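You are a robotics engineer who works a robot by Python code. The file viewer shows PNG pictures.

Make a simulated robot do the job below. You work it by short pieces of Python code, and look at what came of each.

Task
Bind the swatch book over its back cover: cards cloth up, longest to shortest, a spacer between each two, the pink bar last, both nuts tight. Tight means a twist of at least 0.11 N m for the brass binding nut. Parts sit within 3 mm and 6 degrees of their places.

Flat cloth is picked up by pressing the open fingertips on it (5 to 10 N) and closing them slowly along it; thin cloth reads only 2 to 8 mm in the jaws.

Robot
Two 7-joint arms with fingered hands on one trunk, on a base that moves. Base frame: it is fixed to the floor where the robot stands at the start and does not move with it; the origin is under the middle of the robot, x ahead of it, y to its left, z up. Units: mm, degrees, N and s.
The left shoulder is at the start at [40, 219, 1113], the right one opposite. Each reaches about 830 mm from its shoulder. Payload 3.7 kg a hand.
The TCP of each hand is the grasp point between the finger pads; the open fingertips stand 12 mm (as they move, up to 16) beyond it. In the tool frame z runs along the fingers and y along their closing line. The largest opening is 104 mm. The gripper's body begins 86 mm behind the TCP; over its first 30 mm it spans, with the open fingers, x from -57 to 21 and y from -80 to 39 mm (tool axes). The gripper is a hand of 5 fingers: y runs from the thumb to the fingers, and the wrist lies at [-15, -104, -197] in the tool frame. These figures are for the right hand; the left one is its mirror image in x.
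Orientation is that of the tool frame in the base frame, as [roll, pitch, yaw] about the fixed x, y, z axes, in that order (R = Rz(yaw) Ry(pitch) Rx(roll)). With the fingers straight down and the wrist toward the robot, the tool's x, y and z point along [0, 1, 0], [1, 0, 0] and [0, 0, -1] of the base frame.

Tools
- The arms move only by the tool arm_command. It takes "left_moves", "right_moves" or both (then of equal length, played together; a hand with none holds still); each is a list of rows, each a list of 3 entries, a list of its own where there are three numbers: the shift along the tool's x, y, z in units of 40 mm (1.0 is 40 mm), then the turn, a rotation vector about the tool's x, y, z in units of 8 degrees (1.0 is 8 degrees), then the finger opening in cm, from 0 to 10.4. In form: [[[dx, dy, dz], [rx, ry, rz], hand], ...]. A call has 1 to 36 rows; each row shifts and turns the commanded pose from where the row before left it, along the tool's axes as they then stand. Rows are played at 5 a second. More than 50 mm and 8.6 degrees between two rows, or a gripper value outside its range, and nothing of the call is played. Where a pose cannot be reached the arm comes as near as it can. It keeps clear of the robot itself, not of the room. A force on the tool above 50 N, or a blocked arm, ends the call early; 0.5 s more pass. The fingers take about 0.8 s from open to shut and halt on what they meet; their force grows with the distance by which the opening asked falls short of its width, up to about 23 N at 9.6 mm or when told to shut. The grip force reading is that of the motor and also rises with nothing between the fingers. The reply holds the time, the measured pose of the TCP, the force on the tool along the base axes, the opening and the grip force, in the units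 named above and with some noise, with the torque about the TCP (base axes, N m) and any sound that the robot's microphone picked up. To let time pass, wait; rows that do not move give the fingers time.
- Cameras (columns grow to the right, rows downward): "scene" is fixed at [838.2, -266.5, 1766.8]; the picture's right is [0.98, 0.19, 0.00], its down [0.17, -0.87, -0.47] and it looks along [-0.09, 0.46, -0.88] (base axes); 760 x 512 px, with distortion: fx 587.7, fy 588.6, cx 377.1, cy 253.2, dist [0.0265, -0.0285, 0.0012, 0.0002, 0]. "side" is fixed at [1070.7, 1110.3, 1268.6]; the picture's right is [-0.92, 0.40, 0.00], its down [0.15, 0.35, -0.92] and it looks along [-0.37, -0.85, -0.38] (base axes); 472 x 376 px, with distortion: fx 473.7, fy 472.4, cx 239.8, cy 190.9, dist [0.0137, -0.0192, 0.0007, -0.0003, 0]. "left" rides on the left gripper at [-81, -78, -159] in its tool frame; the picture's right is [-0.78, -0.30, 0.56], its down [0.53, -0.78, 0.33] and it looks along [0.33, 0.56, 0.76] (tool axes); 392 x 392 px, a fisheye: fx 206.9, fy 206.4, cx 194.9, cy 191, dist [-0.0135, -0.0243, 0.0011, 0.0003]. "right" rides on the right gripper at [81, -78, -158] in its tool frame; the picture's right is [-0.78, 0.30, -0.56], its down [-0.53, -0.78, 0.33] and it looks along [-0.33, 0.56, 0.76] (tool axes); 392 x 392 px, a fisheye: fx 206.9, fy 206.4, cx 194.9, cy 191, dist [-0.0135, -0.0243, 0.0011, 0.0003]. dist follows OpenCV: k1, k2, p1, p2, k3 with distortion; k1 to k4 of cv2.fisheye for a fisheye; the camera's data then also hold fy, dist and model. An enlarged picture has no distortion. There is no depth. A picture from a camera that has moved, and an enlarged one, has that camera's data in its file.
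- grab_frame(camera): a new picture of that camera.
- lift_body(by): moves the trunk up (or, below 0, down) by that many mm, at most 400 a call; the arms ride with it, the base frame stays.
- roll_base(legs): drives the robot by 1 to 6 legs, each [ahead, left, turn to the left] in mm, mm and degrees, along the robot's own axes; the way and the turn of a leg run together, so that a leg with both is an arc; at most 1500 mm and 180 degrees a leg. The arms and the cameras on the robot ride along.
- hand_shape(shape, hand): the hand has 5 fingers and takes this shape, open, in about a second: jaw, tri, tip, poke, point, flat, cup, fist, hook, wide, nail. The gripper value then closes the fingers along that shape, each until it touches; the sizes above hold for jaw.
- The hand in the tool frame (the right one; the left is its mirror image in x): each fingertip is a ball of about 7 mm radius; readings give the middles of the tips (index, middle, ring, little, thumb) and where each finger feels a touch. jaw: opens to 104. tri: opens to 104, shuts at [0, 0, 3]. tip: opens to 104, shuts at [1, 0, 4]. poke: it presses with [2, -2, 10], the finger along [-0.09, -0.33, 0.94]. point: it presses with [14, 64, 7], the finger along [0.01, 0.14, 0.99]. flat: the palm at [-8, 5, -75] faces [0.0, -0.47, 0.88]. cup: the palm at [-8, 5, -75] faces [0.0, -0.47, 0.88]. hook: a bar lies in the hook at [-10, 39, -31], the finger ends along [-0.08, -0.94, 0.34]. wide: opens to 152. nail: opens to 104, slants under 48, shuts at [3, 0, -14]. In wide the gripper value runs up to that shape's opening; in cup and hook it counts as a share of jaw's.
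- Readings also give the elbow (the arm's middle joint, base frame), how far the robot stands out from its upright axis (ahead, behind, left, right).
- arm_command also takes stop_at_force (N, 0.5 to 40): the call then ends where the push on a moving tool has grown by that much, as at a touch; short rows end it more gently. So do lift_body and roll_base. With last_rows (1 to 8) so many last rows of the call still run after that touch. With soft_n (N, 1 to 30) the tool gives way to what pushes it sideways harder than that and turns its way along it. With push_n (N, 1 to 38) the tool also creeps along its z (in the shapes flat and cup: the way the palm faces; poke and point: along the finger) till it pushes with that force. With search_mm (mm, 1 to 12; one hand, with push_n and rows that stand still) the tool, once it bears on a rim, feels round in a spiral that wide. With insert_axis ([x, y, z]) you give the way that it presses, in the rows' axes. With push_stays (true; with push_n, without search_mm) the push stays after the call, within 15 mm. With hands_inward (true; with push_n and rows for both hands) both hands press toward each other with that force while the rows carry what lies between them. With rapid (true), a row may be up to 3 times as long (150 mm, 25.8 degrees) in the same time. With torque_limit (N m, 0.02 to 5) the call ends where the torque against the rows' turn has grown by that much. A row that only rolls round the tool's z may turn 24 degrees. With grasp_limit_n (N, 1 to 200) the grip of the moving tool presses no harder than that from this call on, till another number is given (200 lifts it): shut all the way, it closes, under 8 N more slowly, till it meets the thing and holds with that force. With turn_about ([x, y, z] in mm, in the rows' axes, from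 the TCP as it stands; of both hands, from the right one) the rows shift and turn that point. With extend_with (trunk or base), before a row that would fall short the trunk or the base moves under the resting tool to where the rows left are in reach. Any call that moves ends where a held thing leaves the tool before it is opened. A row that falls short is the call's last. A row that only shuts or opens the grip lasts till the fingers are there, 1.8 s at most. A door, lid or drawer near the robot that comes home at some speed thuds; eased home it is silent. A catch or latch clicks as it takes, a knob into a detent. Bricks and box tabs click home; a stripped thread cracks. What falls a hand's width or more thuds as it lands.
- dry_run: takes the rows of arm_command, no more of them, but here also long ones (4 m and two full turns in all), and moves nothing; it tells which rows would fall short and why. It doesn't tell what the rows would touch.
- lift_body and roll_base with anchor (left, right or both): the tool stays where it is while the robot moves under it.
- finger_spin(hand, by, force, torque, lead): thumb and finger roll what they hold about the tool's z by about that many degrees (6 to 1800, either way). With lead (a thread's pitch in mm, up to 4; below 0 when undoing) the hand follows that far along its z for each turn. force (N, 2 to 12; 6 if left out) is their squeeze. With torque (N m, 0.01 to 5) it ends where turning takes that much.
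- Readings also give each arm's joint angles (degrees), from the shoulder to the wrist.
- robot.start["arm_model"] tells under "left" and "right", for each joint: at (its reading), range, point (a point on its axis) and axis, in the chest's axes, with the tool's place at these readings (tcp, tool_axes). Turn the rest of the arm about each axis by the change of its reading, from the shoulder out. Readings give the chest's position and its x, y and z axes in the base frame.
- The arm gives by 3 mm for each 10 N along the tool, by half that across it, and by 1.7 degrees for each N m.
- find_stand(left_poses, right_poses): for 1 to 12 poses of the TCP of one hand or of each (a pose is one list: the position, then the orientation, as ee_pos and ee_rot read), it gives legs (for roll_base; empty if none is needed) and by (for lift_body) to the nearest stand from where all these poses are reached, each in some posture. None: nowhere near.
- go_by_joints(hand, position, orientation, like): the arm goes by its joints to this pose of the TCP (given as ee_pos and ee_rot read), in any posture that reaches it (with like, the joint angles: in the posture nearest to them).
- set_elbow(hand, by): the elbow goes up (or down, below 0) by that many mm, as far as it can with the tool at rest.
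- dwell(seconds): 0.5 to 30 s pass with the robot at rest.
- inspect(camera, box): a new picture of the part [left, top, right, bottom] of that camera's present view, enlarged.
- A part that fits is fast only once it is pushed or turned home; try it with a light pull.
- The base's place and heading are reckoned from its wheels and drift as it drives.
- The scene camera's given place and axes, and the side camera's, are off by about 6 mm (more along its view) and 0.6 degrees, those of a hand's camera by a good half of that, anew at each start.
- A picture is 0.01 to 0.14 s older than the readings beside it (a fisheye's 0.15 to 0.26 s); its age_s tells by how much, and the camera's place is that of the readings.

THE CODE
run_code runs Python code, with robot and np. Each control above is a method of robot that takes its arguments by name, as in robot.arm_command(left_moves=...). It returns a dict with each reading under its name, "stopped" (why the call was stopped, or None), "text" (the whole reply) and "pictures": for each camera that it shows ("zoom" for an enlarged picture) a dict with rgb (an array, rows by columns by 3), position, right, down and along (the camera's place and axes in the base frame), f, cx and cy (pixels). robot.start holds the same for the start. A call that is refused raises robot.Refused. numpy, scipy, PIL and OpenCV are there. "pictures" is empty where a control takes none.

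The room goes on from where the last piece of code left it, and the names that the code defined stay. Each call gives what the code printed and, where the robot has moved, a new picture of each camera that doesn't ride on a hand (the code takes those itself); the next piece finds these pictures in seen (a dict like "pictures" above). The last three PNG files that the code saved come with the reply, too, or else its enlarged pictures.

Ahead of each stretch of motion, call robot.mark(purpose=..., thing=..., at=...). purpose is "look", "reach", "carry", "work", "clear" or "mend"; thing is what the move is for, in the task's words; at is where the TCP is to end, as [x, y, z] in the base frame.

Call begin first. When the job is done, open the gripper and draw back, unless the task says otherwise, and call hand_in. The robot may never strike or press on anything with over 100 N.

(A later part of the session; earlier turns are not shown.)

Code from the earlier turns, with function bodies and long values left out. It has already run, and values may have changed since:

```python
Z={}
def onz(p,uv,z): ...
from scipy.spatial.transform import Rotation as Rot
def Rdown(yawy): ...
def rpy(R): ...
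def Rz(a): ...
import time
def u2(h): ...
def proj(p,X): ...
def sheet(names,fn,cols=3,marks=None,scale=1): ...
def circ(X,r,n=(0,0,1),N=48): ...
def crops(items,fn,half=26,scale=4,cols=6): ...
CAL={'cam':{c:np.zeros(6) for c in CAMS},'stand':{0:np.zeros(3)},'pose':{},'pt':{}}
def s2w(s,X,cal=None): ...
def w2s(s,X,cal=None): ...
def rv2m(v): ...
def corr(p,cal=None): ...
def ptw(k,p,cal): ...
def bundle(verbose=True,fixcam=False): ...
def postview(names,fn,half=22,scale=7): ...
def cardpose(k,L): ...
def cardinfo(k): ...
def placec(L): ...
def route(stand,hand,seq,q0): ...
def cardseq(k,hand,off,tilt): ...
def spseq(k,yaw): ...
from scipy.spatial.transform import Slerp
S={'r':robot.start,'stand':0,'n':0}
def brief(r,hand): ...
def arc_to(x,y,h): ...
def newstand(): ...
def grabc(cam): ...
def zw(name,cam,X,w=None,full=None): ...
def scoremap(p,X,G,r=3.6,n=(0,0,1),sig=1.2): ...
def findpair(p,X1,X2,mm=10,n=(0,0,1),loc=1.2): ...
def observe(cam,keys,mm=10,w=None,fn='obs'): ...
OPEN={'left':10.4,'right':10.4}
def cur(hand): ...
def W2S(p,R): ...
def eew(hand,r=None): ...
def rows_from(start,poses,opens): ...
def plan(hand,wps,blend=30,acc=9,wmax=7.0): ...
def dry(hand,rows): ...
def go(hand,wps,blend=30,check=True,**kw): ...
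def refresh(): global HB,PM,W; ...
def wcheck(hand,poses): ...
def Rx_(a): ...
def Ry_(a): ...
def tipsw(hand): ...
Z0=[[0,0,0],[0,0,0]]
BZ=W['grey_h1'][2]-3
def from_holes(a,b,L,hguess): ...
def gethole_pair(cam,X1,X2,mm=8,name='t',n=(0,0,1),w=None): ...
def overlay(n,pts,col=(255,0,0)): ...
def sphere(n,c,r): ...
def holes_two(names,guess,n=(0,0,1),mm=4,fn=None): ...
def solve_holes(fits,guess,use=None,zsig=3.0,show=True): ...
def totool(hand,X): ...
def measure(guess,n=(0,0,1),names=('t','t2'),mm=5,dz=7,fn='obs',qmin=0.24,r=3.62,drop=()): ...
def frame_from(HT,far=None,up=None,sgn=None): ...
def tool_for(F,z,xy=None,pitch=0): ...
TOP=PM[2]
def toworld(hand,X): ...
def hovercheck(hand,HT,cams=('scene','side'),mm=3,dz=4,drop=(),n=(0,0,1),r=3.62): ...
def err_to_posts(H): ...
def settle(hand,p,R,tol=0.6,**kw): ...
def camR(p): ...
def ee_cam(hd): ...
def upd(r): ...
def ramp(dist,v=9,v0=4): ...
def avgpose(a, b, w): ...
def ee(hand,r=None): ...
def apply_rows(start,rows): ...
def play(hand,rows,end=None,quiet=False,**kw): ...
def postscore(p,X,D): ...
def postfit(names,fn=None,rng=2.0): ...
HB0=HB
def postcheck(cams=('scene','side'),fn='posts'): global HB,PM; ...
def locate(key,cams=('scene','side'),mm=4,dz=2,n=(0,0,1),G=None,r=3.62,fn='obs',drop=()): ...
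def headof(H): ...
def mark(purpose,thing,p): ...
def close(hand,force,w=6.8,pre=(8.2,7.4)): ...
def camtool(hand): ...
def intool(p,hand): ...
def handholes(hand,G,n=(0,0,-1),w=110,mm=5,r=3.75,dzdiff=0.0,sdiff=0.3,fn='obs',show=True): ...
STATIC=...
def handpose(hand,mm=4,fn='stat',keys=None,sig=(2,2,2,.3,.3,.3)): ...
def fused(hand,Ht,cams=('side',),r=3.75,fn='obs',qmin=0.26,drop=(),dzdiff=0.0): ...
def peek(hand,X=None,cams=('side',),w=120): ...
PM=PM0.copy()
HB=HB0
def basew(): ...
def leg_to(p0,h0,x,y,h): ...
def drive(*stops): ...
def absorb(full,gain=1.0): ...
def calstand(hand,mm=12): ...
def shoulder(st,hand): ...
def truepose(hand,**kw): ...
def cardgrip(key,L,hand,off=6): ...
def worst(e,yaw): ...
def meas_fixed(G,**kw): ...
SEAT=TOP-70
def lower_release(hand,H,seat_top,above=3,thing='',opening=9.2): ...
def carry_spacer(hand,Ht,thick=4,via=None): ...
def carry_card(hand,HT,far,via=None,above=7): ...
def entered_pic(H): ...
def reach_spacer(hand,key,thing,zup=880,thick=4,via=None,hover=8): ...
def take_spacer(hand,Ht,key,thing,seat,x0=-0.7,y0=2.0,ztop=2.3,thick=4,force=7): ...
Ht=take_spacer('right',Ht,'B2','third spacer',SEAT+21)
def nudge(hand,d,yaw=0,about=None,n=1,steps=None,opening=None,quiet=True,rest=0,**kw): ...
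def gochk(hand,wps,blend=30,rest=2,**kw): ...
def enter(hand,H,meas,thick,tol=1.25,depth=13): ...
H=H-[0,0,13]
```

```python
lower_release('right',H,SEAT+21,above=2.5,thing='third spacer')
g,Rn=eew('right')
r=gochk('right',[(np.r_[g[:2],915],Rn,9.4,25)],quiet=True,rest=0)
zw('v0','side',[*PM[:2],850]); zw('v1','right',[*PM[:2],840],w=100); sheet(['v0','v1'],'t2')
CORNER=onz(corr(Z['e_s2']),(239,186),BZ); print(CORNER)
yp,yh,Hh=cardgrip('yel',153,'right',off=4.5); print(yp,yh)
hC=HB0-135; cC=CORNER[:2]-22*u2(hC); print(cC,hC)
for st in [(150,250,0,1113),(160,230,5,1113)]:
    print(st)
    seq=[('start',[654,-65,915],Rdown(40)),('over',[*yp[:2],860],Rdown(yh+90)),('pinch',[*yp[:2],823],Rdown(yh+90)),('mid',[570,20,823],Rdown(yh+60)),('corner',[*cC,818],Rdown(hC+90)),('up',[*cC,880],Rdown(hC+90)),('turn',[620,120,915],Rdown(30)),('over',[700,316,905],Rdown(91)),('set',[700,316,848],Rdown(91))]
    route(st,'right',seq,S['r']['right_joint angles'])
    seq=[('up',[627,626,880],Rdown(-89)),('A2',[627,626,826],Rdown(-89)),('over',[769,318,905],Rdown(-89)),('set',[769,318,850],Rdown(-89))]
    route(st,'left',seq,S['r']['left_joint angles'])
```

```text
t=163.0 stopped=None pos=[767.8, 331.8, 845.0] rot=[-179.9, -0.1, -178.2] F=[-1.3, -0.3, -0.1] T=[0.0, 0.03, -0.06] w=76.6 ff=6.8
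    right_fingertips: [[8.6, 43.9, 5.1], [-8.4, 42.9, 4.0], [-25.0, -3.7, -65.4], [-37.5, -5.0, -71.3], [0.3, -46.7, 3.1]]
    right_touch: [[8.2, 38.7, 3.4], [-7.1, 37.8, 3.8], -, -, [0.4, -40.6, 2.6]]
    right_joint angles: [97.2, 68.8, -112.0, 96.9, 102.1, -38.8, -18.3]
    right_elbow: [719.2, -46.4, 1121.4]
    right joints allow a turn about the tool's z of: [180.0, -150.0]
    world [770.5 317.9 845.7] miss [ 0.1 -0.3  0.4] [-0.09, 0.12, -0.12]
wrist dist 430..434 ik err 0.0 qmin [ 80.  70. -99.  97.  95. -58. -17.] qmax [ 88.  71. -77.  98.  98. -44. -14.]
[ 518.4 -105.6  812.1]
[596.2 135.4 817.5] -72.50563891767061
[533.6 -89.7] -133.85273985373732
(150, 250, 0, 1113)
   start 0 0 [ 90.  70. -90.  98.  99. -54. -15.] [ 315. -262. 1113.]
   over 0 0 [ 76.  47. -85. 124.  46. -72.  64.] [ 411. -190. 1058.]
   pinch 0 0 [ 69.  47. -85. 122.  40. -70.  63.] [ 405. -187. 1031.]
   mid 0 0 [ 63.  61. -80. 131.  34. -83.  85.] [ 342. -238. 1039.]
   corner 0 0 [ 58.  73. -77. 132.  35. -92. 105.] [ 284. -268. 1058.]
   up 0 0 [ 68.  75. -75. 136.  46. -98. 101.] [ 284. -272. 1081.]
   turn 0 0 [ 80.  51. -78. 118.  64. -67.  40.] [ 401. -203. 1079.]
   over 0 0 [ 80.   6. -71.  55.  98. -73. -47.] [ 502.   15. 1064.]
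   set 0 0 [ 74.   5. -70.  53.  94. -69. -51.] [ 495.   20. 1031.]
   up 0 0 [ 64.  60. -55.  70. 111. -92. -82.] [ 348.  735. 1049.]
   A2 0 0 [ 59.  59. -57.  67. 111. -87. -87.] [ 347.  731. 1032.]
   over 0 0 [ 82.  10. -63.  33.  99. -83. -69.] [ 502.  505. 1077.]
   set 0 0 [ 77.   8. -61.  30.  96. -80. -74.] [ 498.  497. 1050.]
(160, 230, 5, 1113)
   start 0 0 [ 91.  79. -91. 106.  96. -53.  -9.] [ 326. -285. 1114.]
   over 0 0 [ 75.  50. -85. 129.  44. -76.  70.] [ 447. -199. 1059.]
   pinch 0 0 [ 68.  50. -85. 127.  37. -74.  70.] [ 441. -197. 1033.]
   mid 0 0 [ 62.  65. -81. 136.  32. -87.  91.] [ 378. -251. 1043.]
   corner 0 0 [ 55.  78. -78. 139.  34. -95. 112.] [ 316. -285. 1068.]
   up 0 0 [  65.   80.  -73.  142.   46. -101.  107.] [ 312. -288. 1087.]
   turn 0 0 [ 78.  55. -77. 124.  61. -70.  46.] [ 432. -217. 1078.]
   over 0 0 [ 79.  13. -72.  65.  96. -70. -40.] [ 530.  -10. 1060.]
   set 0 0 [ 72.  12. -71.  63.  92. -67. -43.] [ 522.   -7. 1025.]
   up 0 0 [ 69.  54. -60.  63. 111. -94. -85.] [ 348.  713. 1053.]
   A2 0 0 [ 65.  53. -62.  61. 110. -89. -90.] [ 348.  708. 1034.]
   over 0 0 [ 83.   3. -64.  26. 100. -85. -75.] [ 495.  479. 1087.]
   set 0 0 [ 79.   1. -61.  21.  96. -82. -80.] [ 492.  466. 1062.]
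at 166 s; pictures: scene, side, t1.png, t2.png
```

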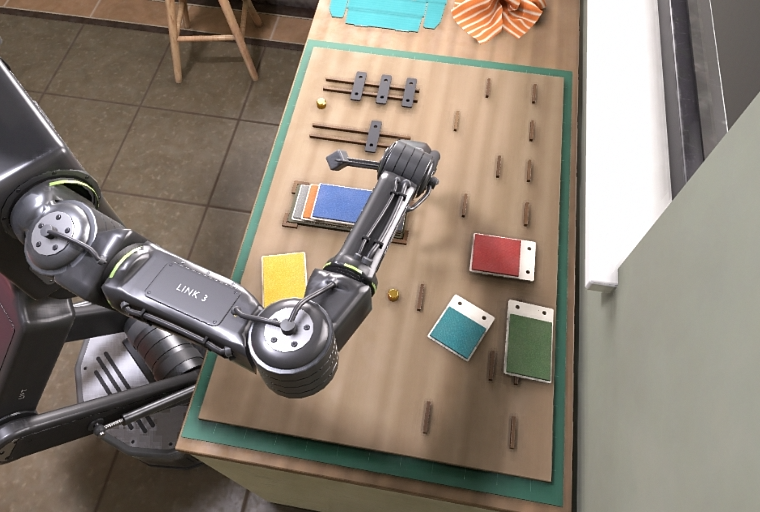

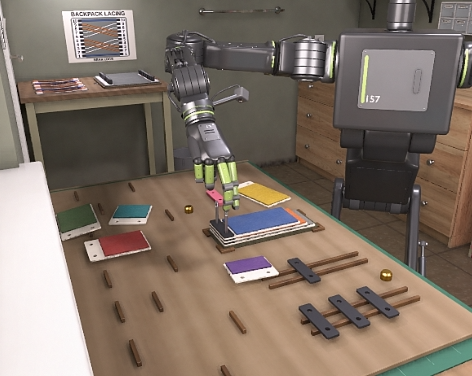

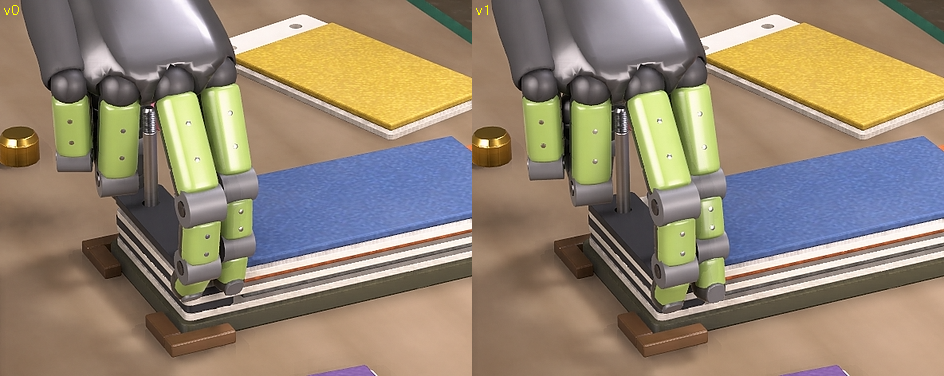

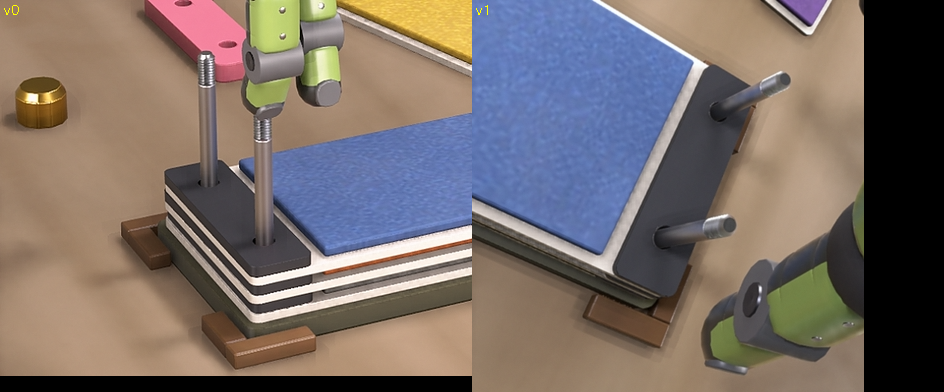

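```python
mark('reach','yellow card (4th longest)',[*yp[:2],823])
r=drive((168,268,-4)); calstand('right',mm=16); postcheck()
Rg=Rdown(yh+90)@Rx_(-1.0); aim=np.r_[yp[:2]-Rg[:2,1]*1.0,826.0]
r=gochk('right',[(aim+[3,-15,40],Rg,9.4,28),(aim,Rg,9.3,10)],blend=25)
tp,tR,full=truepose('right'); print('true minus aim',tp-aim,np.round(Rot.from_matrix(tR@Rg.T).as_rotvec(degrees=True),2))
peek('right',aim)
```

```text
drive [[20.6, 152.9, -55.3]] None [164.4, 260.0, -3.2] [574.0, 374.0, 555.0, 579.0]
hand pose fix [6.5, 12.6, 0.0, 0.05, 0.06, 1.49] n 7 ['green', 'pink', 'teal', 'yel'] rms 41.89
stand 4 [-0.61, 4.31, 0.09] base (array([ 167.6,  264.9, 1112.7]), np.float64(-3.5020487208352096))
hand pose fix [0.08, 0.02, 0.25, 0.01, 0.07, 0.02] n 10 ['green', 'pink', 'red', 'teal', 'yel'] rms 0.51
stand 4 [-0.66, 4.18, 0.11] base (array([ 167.5,  264.8, 1112.7]), np.float64(-3.4796144533166706))
posts moved [[-0.1, -0.3], [-0.1, -0.2]]
wrist dist 315..426 ik err 0.0 qmin [ 64.  46. -98.  99.  38. -72. -13.] qmax [ 96.  70. -79. 126.  99. -51.  60.]
t=172.6 stopped=None pos=[595.1, 129.8, 825.6] rot=[178.9, 0.2, 107.6] F=[-0.9, -1.2, -0.4] T=[0.01, 0.02, 0.01] w=94.3 ff=0.2
    right_mean force: [0.26, -0.13, -0.42]
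    right_fingertips: [[9.1, 53.9, 4.1], [-9.1, 53.4, 3.9], [-25.0, -7.2, -54.7], [-36.3, -8.4, -62.1], [-0.5, -55.3, 3.5]]
    right_joint angles: [90.9, 44.7, -111.1, 124.7, 39.5, -58.7, 77.0]
    right_elbow: [419.6, -185.2, 1111.6]
    right joints allow a turn about the tool's z of: [110.0, -40.0]
    world [594.1 135.6 825.7] miss [-1.1  0.5 -0.3] [-0.12, -0.07, 0.2]
hand pose fix [0.08, -0.49, 0.97, -0.11, 0.06, -0.03] n 5 ['red', 'teal', 'yel'] rms 0.41
true minus aim [-1.8  0.5  0.7] [-0.2  0.1  0.2]
at 173 s; pictures: scene, side, posts.png, stat.png, t.png
```

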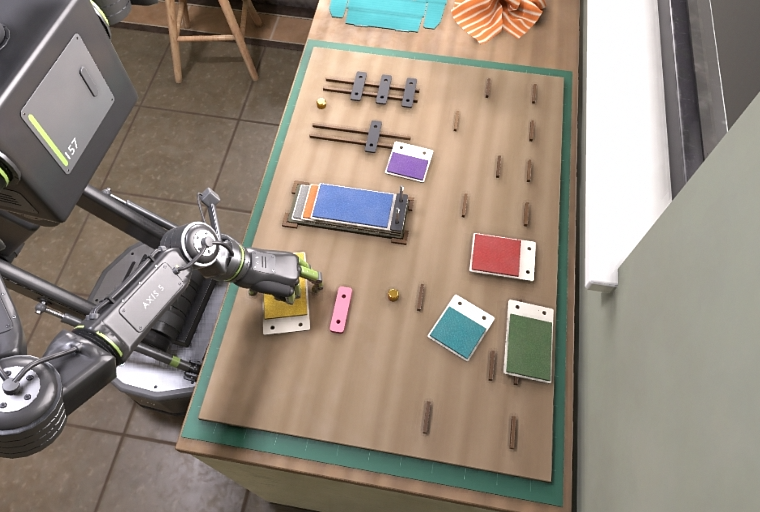

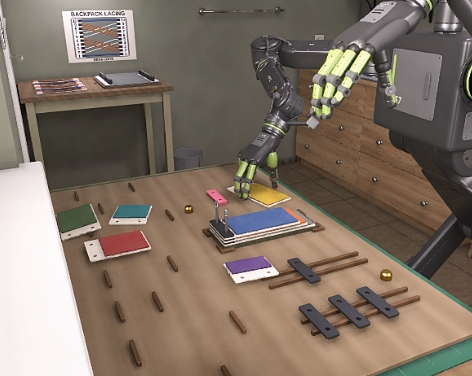

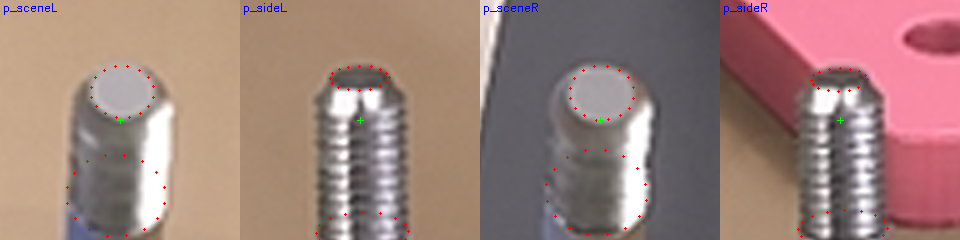

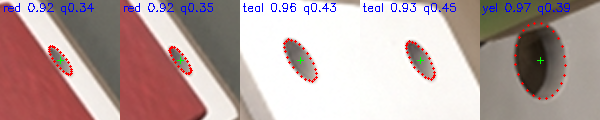

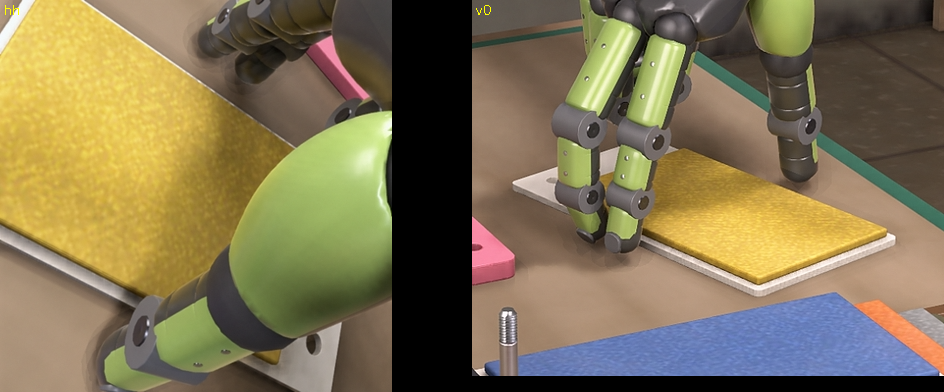

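```python
mark('work','yellow card: slide it over the corner of the board to grip it',[*cC,824])
r=play('right',[Z0+[9.3]]*2+[Z0+[7.6]]+[Z0+[6.6]]*3,push_n=3,grasp_limit_n=5)
assert r['right_finger_force']>3 and r['right_grip_width']>66
STATIC.pop('yel',None)
g,Rn=eew('right'); dyaw=hC-yh; off=g[:2]-yp[:2]; off=np.r_[off,0]; off-=Rn[:,1]*(off@Rn[:,1]+2.0)   # TCP relative to the centre of mass
print(off)
def at(c,f): return np.r_[c,g[2]]+Rz(dyaw*f)@off*[1,1,0], Rz(dyaw*f)@Rn
rows,poses=plan('right',[(*at([585,20],.45),6.6,18),(*at(cC,1),6.6,16)],blend=45); print(len(rows),wcheck('right',poses))
r=play('right',rows+[Z0+[6.6]],push_n=2)
G=np.array([np.r_[cC+68.5*u2(hC)+s*24*u2(hC+90),BZ+3] for s in(-1,1)])
p,f=gethole_pair('scene',G[0],G[1],mm=10)
a2,b2=[onz(p,x[0],BZ+3) for x in f]; print(a2,b2,np.linalg.norm(a2-b2),[round(x[2],2) for x in f]); print(from_holes(a2,b2,154,hC))
zw('t2','side',[*cC,820]); zw('t3','right',[*cC,815],w=200); sheet(['t','t2','t3'],'t',marks={'t':[x[0] for x in f]},cols=2)
```

```text
t=175.0 stopped=None pos=[596.1, 130.8, 824.1] rot=[178.9, 0.2, 107.6] F=[-0.7, -1.6, 3.0] T=[-0.01, 0.09, 0.02] w=70.2 ff=5.2
    right_mean force: [-0.38, -0.06, 1.29]
    right_fingertips: [[8.2, 42.4, 3.8], [-9.5, 41.6, 2.6], [-25.2, -6.0, -62.4], [-36.0, -7.5, -68.6], [0.1, -43.2, 2.9]]
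    right_touch: [[8.2, 37.9, 6.5], [-9.2, 36.4, 6.0], -, -, [0.7, -40.8, 8.3]]
    right_joint angles: [90.7, 44.6, -111.1, 124.5, 39.3, -58.5, 77.0]
    right_elbow: [420.8, -183.3, 1109.2]
    right joints allow a turn about the tool's z of: [110.0, -40.0]
    world [595.1 136.  824.5] miss [ 0.5  0.6 -1.3] [-0.09, -0.01, 0.11]
[-2.2  0.2 -0. ]
wrist dist 277..319 ik err 0.0 qmin [  57.   47. -102.  125.   32.  -92.   72.] qmax [ 83.  73. -76. 134.  39. -63. 102.]
16 True
t=179.0 stopped=None pos=[531.8, -93.6, 824.2] rot=[178.9, 0.0, 46.3] F=[-0.5, 0.4, 3.0] T=[0.03, 0.03, -0.04] w=69.4 ff=4.8
    right_fingertips: [[8.2, 42.4, 3.8], [-9.5, 41.6, 2.6], [-24.9, -6.2, -63.9], [-36.8, -5.9, -68.6], [1.8, -42.7, 3.1]]
    right_touch: [[9.0, 37.0, 6.2], [-9.2, 37.1, 6.3], -, -, [0.6, -38.1, 6.1]]
    right_joint angles: [83.6, 72.9, -105.7, 134.0, 36.2, -87.1, 109.4]
    right_elbow: [288.4, -265.2, 1096.8]
    right joints allow a turn about the tool's z of: [70.0, -260.0]
    world [531.8 -88.1 825.2] miss [-0.9 -0.3  0.7] [0.09, -0.15, -0.01]
[ 468.9 -122.7  815.1] [ 502.4 -154.1  815.1] 45.89474486461336 [np.float64(0.23), np.float64(0.72)]
(array([529.5, -91.8]), np.float64(-133.23174074794213))
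at 179 s; pictures: scene, side, t.png
```

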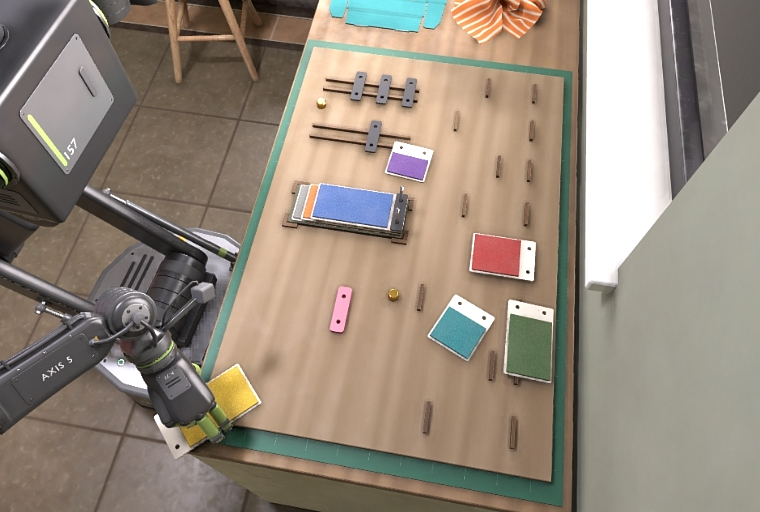

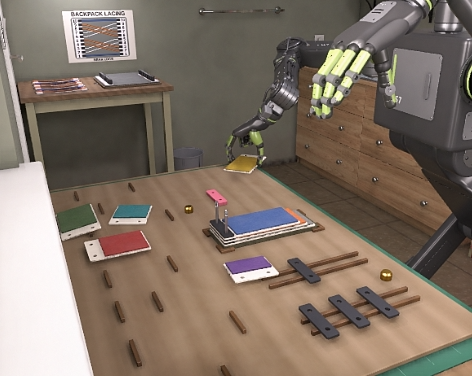

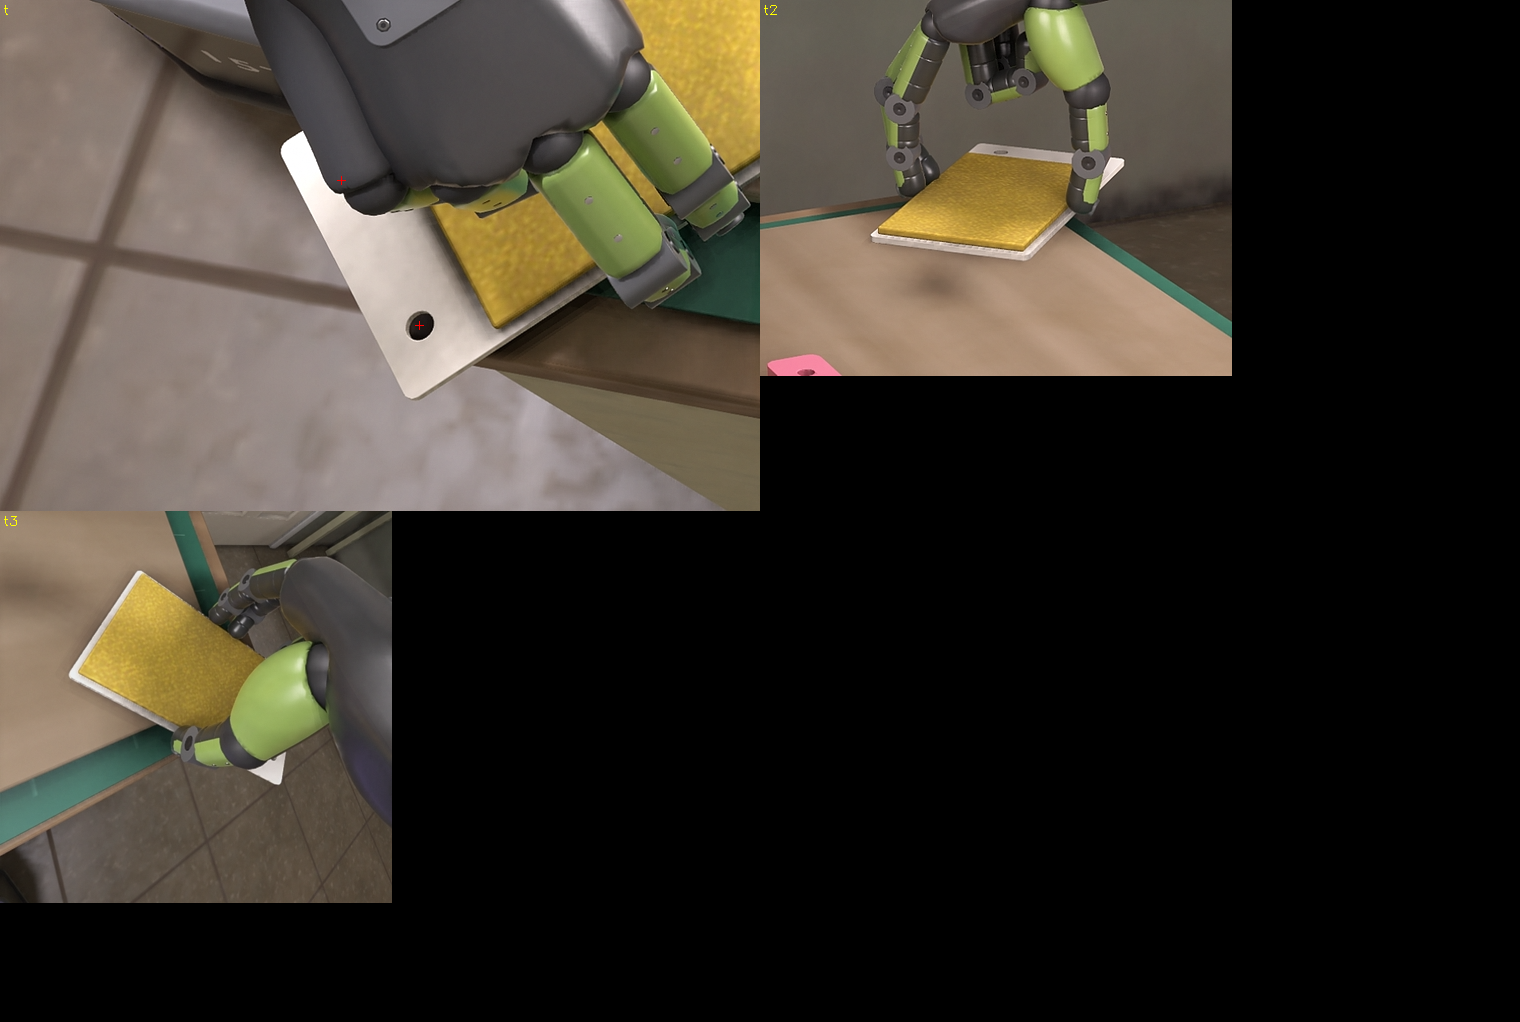

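```python
g,Rn=eew('right'); mark('reach','yellow card (4th longest)',[*g[:2],817.5])
p,R=cur('right'); R2=R@Rx_(0.6)
ps=[(p+[0,0,0.5],R),(p+[0,0,0.5],R),(p-[0,0,3],R2),(p-[0,0,7],R2),(p-[0,0,7],R2)]
r=play('right',rows_from((p,R),ps,[8.0,9.0,9.0,9.0,9.0]))
print(tipsw('right')[:,2]-BZ)
r=close('right',10)
mark('carry','yellow card (4th longest)',[*(PM[:2]-69*u2(HB)),848])
r=nudge('right',[0,0,25],steps=[.08,.25,.55,.85,1],quiet=False,rest=1)
G=np.array([b2-48*np.r_[u2(hC+90),0],b2])+[0,0,25]
zw('t','scene',G.mean(0)); zw('t2','side',G.mean(0)); zw('t3','right',eew('right')[0],w=200); sheet(['t','t2','t3'],'t',cols=2,marks={n:list(proj(corr(Z[n]),G)) for n in('t','t2','t3')})
```

```text
t=181.2 stopped=None pos=[533.5, -93.7, 818.3] rot=[179.6, -0.2, 46.3] F=[-0.1, 0.0, -0.2] T=[-0.02, 0.03, -0.01] w=88.1 ff=0.0
    right_fingertips: [[8.8, 52.3, 3.2], [-9.5, 51.4, 2.5], [-25.4, -6.8, -55.1], [-35.6, -8.2, -61.9], [0.5, -53.7, 2.7]]
    right_joint angles: [82.7, 72.6, -105.9, 133.2, 35.8, -86.0, 109.7]
    right_elbow: [286.0, -261.0, 1097.8]
    right joints allow a turn about the tool's z of: [70.0, -260.0]
    world [533.  -88.1 817.6] miss [ 1.1 -0.  -0.6] [0.17, -0.13, 0.0]
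[ 2.8  3.4 60.5 67.3  2.5]
t=182.9 stopped=None pos=[533.1, -93.8, 818.4] rot=[179.6, -0.1, 46.3] F=[-0.4, -0.1, -0.1] T=[-0.01, 0.0, 0.03] w=78.1 ff=10.0
    right_mean force: [0.2, 0.24, 0.18]
    right_fingertips: [[8.2, 45.6, 4.8], [-9.2, 45.1, 3.9], [-25.4, -6.6, -62.8], [-36.1, -7.1, -68.6], [-0.6, -44.8, 3.2]]
    right_touch: [[8.6, 40.2, 4.6], [-9.2, 39.9, 3.9], -, -, [0.2, -40.4, 3.3]]
    right_joint angles: [82.7, 72.7, -105.9, 133.2, 35.8, -86.1, 109.7]
    right_elbow: [286.0, -261.0, 1097.8]
    right joints allow a turn about the tool's z of: [70.0, -260.0]
    world [532.6 -88.1 817.7] miss [ 0.2 -0.1 -0.2] [0.04, -0.02, -0.0]
t=184.4 stopped=None pos=[532.5, -94.1, 841.9] rot=[179.6, -0.1, 46.3] F=[-0.6, 0.0, -0.9] T=[-0.01, 0.02, 0.0] w=79.8 ff=10.2
    right_fingertips: [[8.2, 45.6, 4.8], [-9.2, 45.1, 3.9], [-24.5, -5.2, -65.0], [-36.9, -5.5, -70.6], [-0.6, -44.8, 4.3]]
    right_touch: [[9.8, 40.9, 4.1], [-8.9, 40.3, 3.7], -, -, [-0.3, -40.0, 3.8]]
    right_joint angles: [85.3, 74.0, -103.2, 135.0, 39.9, -88.4, 107.1]
    right_elbow: [282.0, -264.7, 1103.0]
    right joints allow a turn about the tool's z of: [70.0, -260.0]
    world [532.3 -88.3 842.1] miss [-0.2 -0.2 -0.7] [0.04, 0.02, 0.01]
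at 184 s; pictures: scene, side, t.png
```

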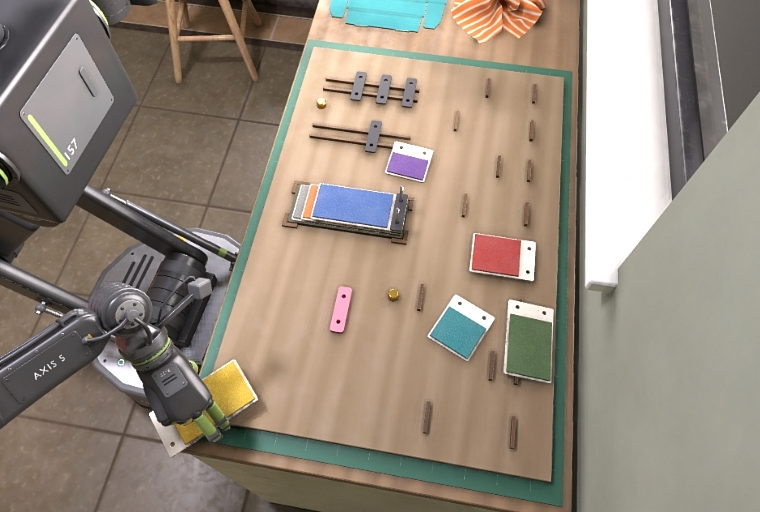

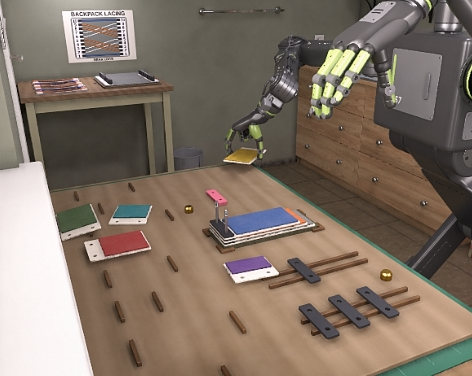

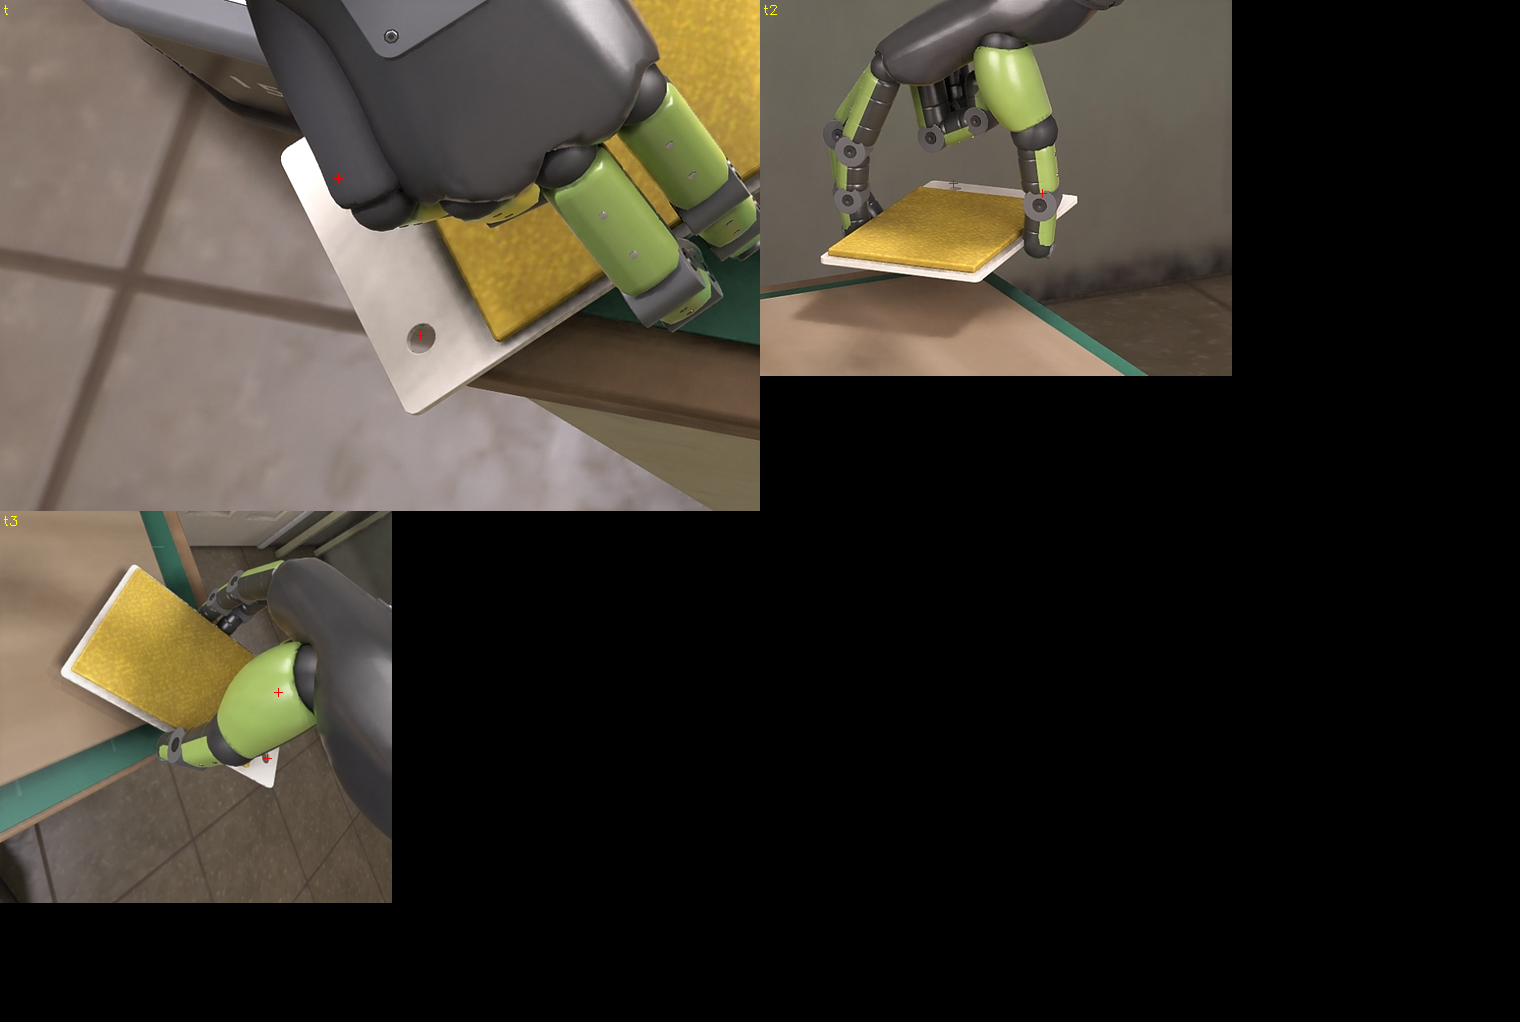

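```python
HT=totool('right',G+[0,-0.5,0]); print(HT)
F=frame_from(HT,far=[0,HT[:,1].mean(),2.4]); pT,RT=tool_for(F,TOP+3+8); print(pT,rpy(RT))
g,Rn=eew('right'); sl=Slerp([0,1],Rot.from_matrix([Rn,RT]))
r=gochk('right',[([625,20,895],sl(.35).as_matrix(),None,26),(pT+[-3,-25,14],RT,None,26),(pT,RT,None,6)],blend=45)
H,fits=hovercheck('right',HT,mm=6,dz=8); e,yaw=err_to_posts(H); print(totool('right',H))
```

```text
[[-68.5 -23.8   1.7]
 [-68.7  24.2   2. ]]
[700.2 316.4 903. ] [ 179.6   -0.4 -178.6]
wrist dist 273..554 ik err 0.0 qmin [ 75.   5. -97.  58.  40. -89. -47.] qmax [ 80.  73. -69. 135.  98. -62. 104.]
t=190.9 stopped=None pos=[702.9, 310.3, 899.7] rot=[179.8, -0.3, -179.1] F=[-0.6, 0.0, -0.5] T=[0.0, 0.02, 0.04] w=77.1 ff=9.7
    right_mean force: [-0.17, 0.07, -0.37]
    right_fingertips: [[8.2, 45.6, 4.8], [-9.2, 45.1, 3.9], [-25.0, -4.0, -65.9], [-36.9, -5.5, -70.6], [-0.4, -45.3, 3.0]]
    right_touch: [[9.1, 39.9, 3.9], [-9.0, 39.2, 4.0], -, -, [0.1, -39.3, 2.5]]
    right_joint angles: [86.4, 7.4, -85.9, 59.4, 112.2, -64.8, -48.5]
    right_elbow: [508.9, -4.2, 1095.9]
    right joints allow a turn about the tool's z of: [160.0, -30.0]
    world [700.9 314.6 900.2] miss [ 0.7 -1.8 -2.7] [-0.24, -0.08, -0.43]
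holes [[774.15, 293.07, 896.19], [773.96, 341.07, 895.61]] n 4 res px [0.0, 0.0, -0.1, -0.0, 0.0, -0.0, -0.1, 0.0] sd [0.07, 0.08, 0.09, 0.07, 0.08, 0.09]
holes minus posts: dx 5.29 dy -1.11 dz 6.34 yaw -0.92, height diff -0.58
[[-72.9 -22.7   3.5]
 [-73.5  25.3   4.2]]
at 191 s; pictures: scene, side, obs.png, t.png
```

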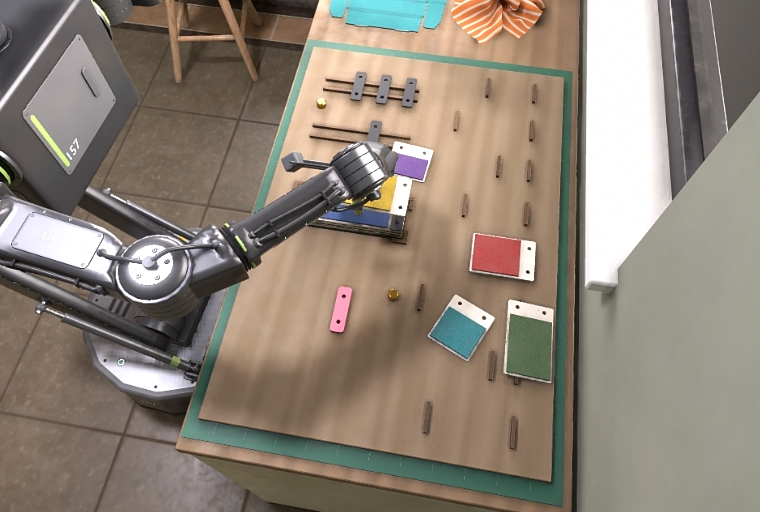

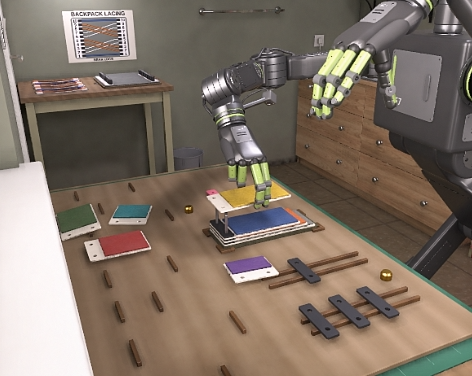

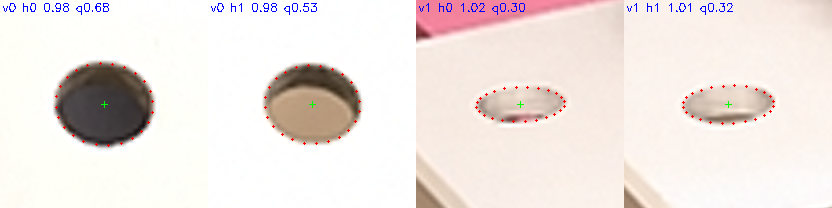

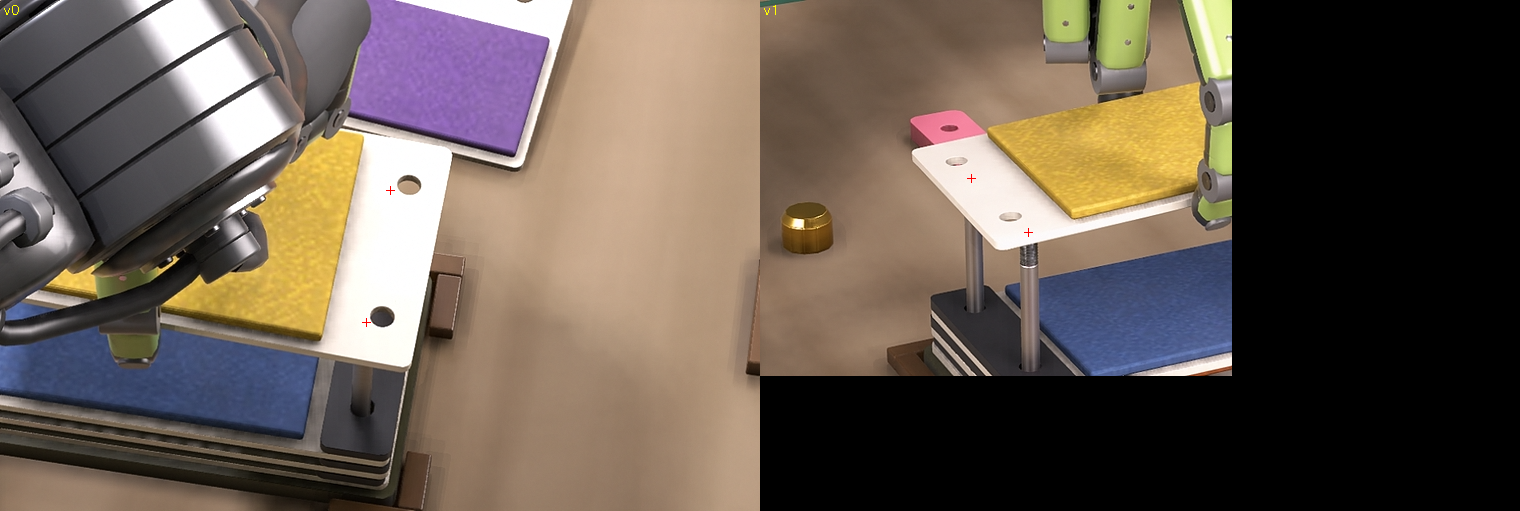

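```python
r=nudge('right',[-e[0],-e[1],0],-yaw*.8,H.mean(0),steps=[1],rest=2)
H=meas_fixed(H-[e[0],e[1],0])
r,H=enter('right',H,meas_fixed,3)
entered_pic(H)
```

```text
holes [[768.91, 294.0, 896.47], [767.88, 341.97, 895.85]] n 4 res px [-0.1, -0.0, -0.1, -0.1, -0.1, 0.0, -0.1, 0.0] sd [0.07, 0.08, 0.09, 0.07, 0.08, 0.09]
holes minus posts: dx -0.37 dy -0.20 dz 6.60 yaw 0.07, height diff -0.62
t=193.1 stopped=None pos=[699.1, 311.5, 883.4] rot=[179.8, -0.4, -178.2] F=[-0.3, -0.4, -0.5] T=[0.0, 0.03, 0.01] w=77.1 ff=10.2
    right_fingertips: [[8.2, 45.6, 4.8], [-9.2, 45.1, 3.9], [-25.0, -4.0, -65.9], [-36.9, -5.5, -70.6], [-0.4, -45.3, 3.0]]
    right_touch: [[8.9, 40.2, 3.5], [-9.3, 40.4, 3.8], -, -, [0.4, -40.1, 3.0]]
    right_joint angles: [84.5, 7.6, -86.0, 60.1, 111.2, -64.0, -49.5]
    right_elbow: [507.4, -1.8, 1086.9]
    right joints allow a turn about the tool's z of: [160.0, -30.0]
    world [697.6 316.1 883.1] miss [ 2.1 -0.1 -2.5] [-0.18, -0.01, -0.07]
[[769.1 294.1 879.9]
 [768.1 342.1 879.2]]
at 193 s; pictures: scene, side, obs.png, t.png
```

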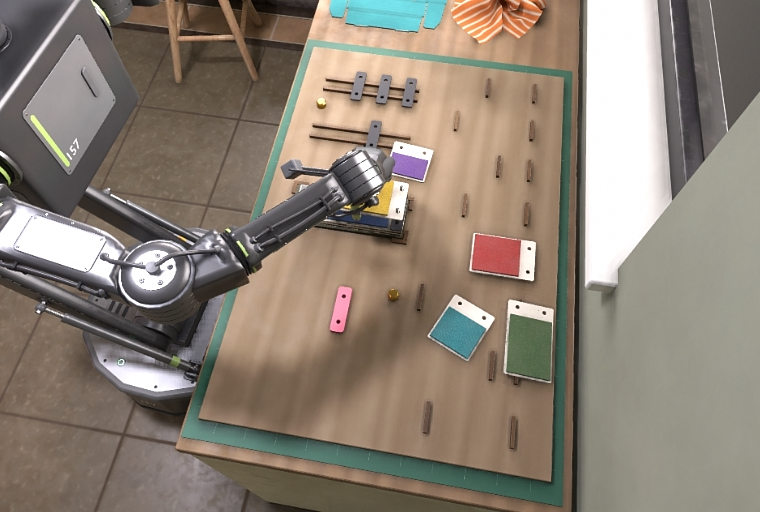

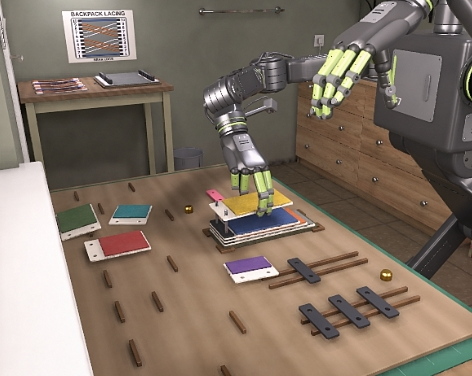

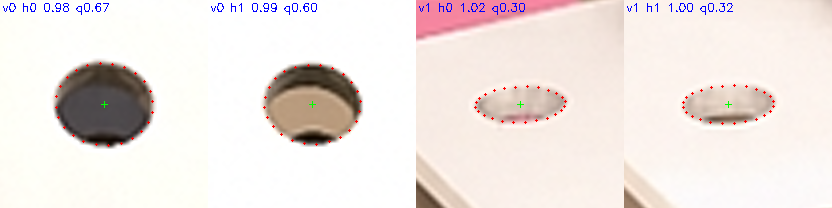

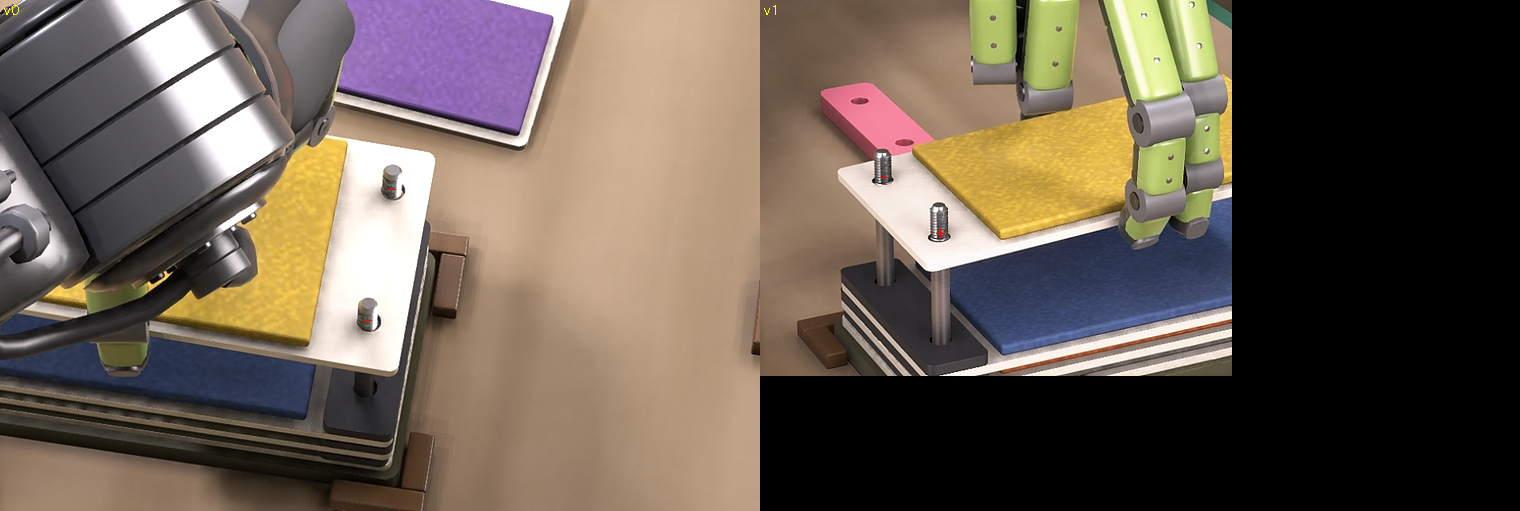

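```python
lower_release('right',H-[0,0,1],SEAT+24,above=2,thing='yellow card (4th longest)')
postcheck()
tp,tR,full=truepose('right',mm=6); print(tp-eew('right')[0])
tp,tR,full=truepose('left',mm=8); print(tp-eew('left')[0])
print(eew('left')[0],camtool('left')[0])
```

```text
t=195.1 stopped=None pos=[699.1, 311.7, 850.6] rot=[179.8, -0.2, -178.3] F=[0.1, 0.0, -0.9] T=[0.04, -0.02, 0.03] w=77.7 ff=10.2
    right_fingertips: [[8.7, 44.9, 5.1], [-9.9, 45.1, 4.1], [-25.0, -4.0, -65.9], [-36.9, -5.5, -70.6], [-0.4, -45.3, 3.0]]
    right_touch: [[9.1, 39.7, 4.8], [-10.3, 40.5, 4.5], -, -, [0.2, -39.6, 3.1]]
    right_joint angles: [81.1, 7.1, -87.1, 58.6, 110.1, -61.6, -51.9]
    right_elbow: [505.8, 1.2, 1068.6]
    right joints allow a turn about the tool's z of: [160.0, -30.0]
    world [697.7 316.  851.5] miss [ 1.9 -0.2 -0.7] [-0.16, -0.08, -0.2]
posts moved [[-0.1, -0.3], [-0.2, -0.3]]
hand pose fix [1.46, -1.33, -0.59, 0.04, -0.02, 0.11] n 8 ['A2', 'A3', 'A4', 'B3'] rms 0.27
[ 0.8 -2.   0.5]
hand pose fix [1.47, 0.17, -0.4, -0.06, 0.15, -0.0] n 16 ['A2', 'A3', 'A4', 'B3', 'green', 'purple', 'red', 'teal'] rms 0.43
[ 1.4 -0.1 -0.9]
[ 659.7  571.2 1126. ] [ -79.8  -73.1 -160.4]
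at 197 s; pictures: scene, side, t1.png, posts.png, stat.png
```

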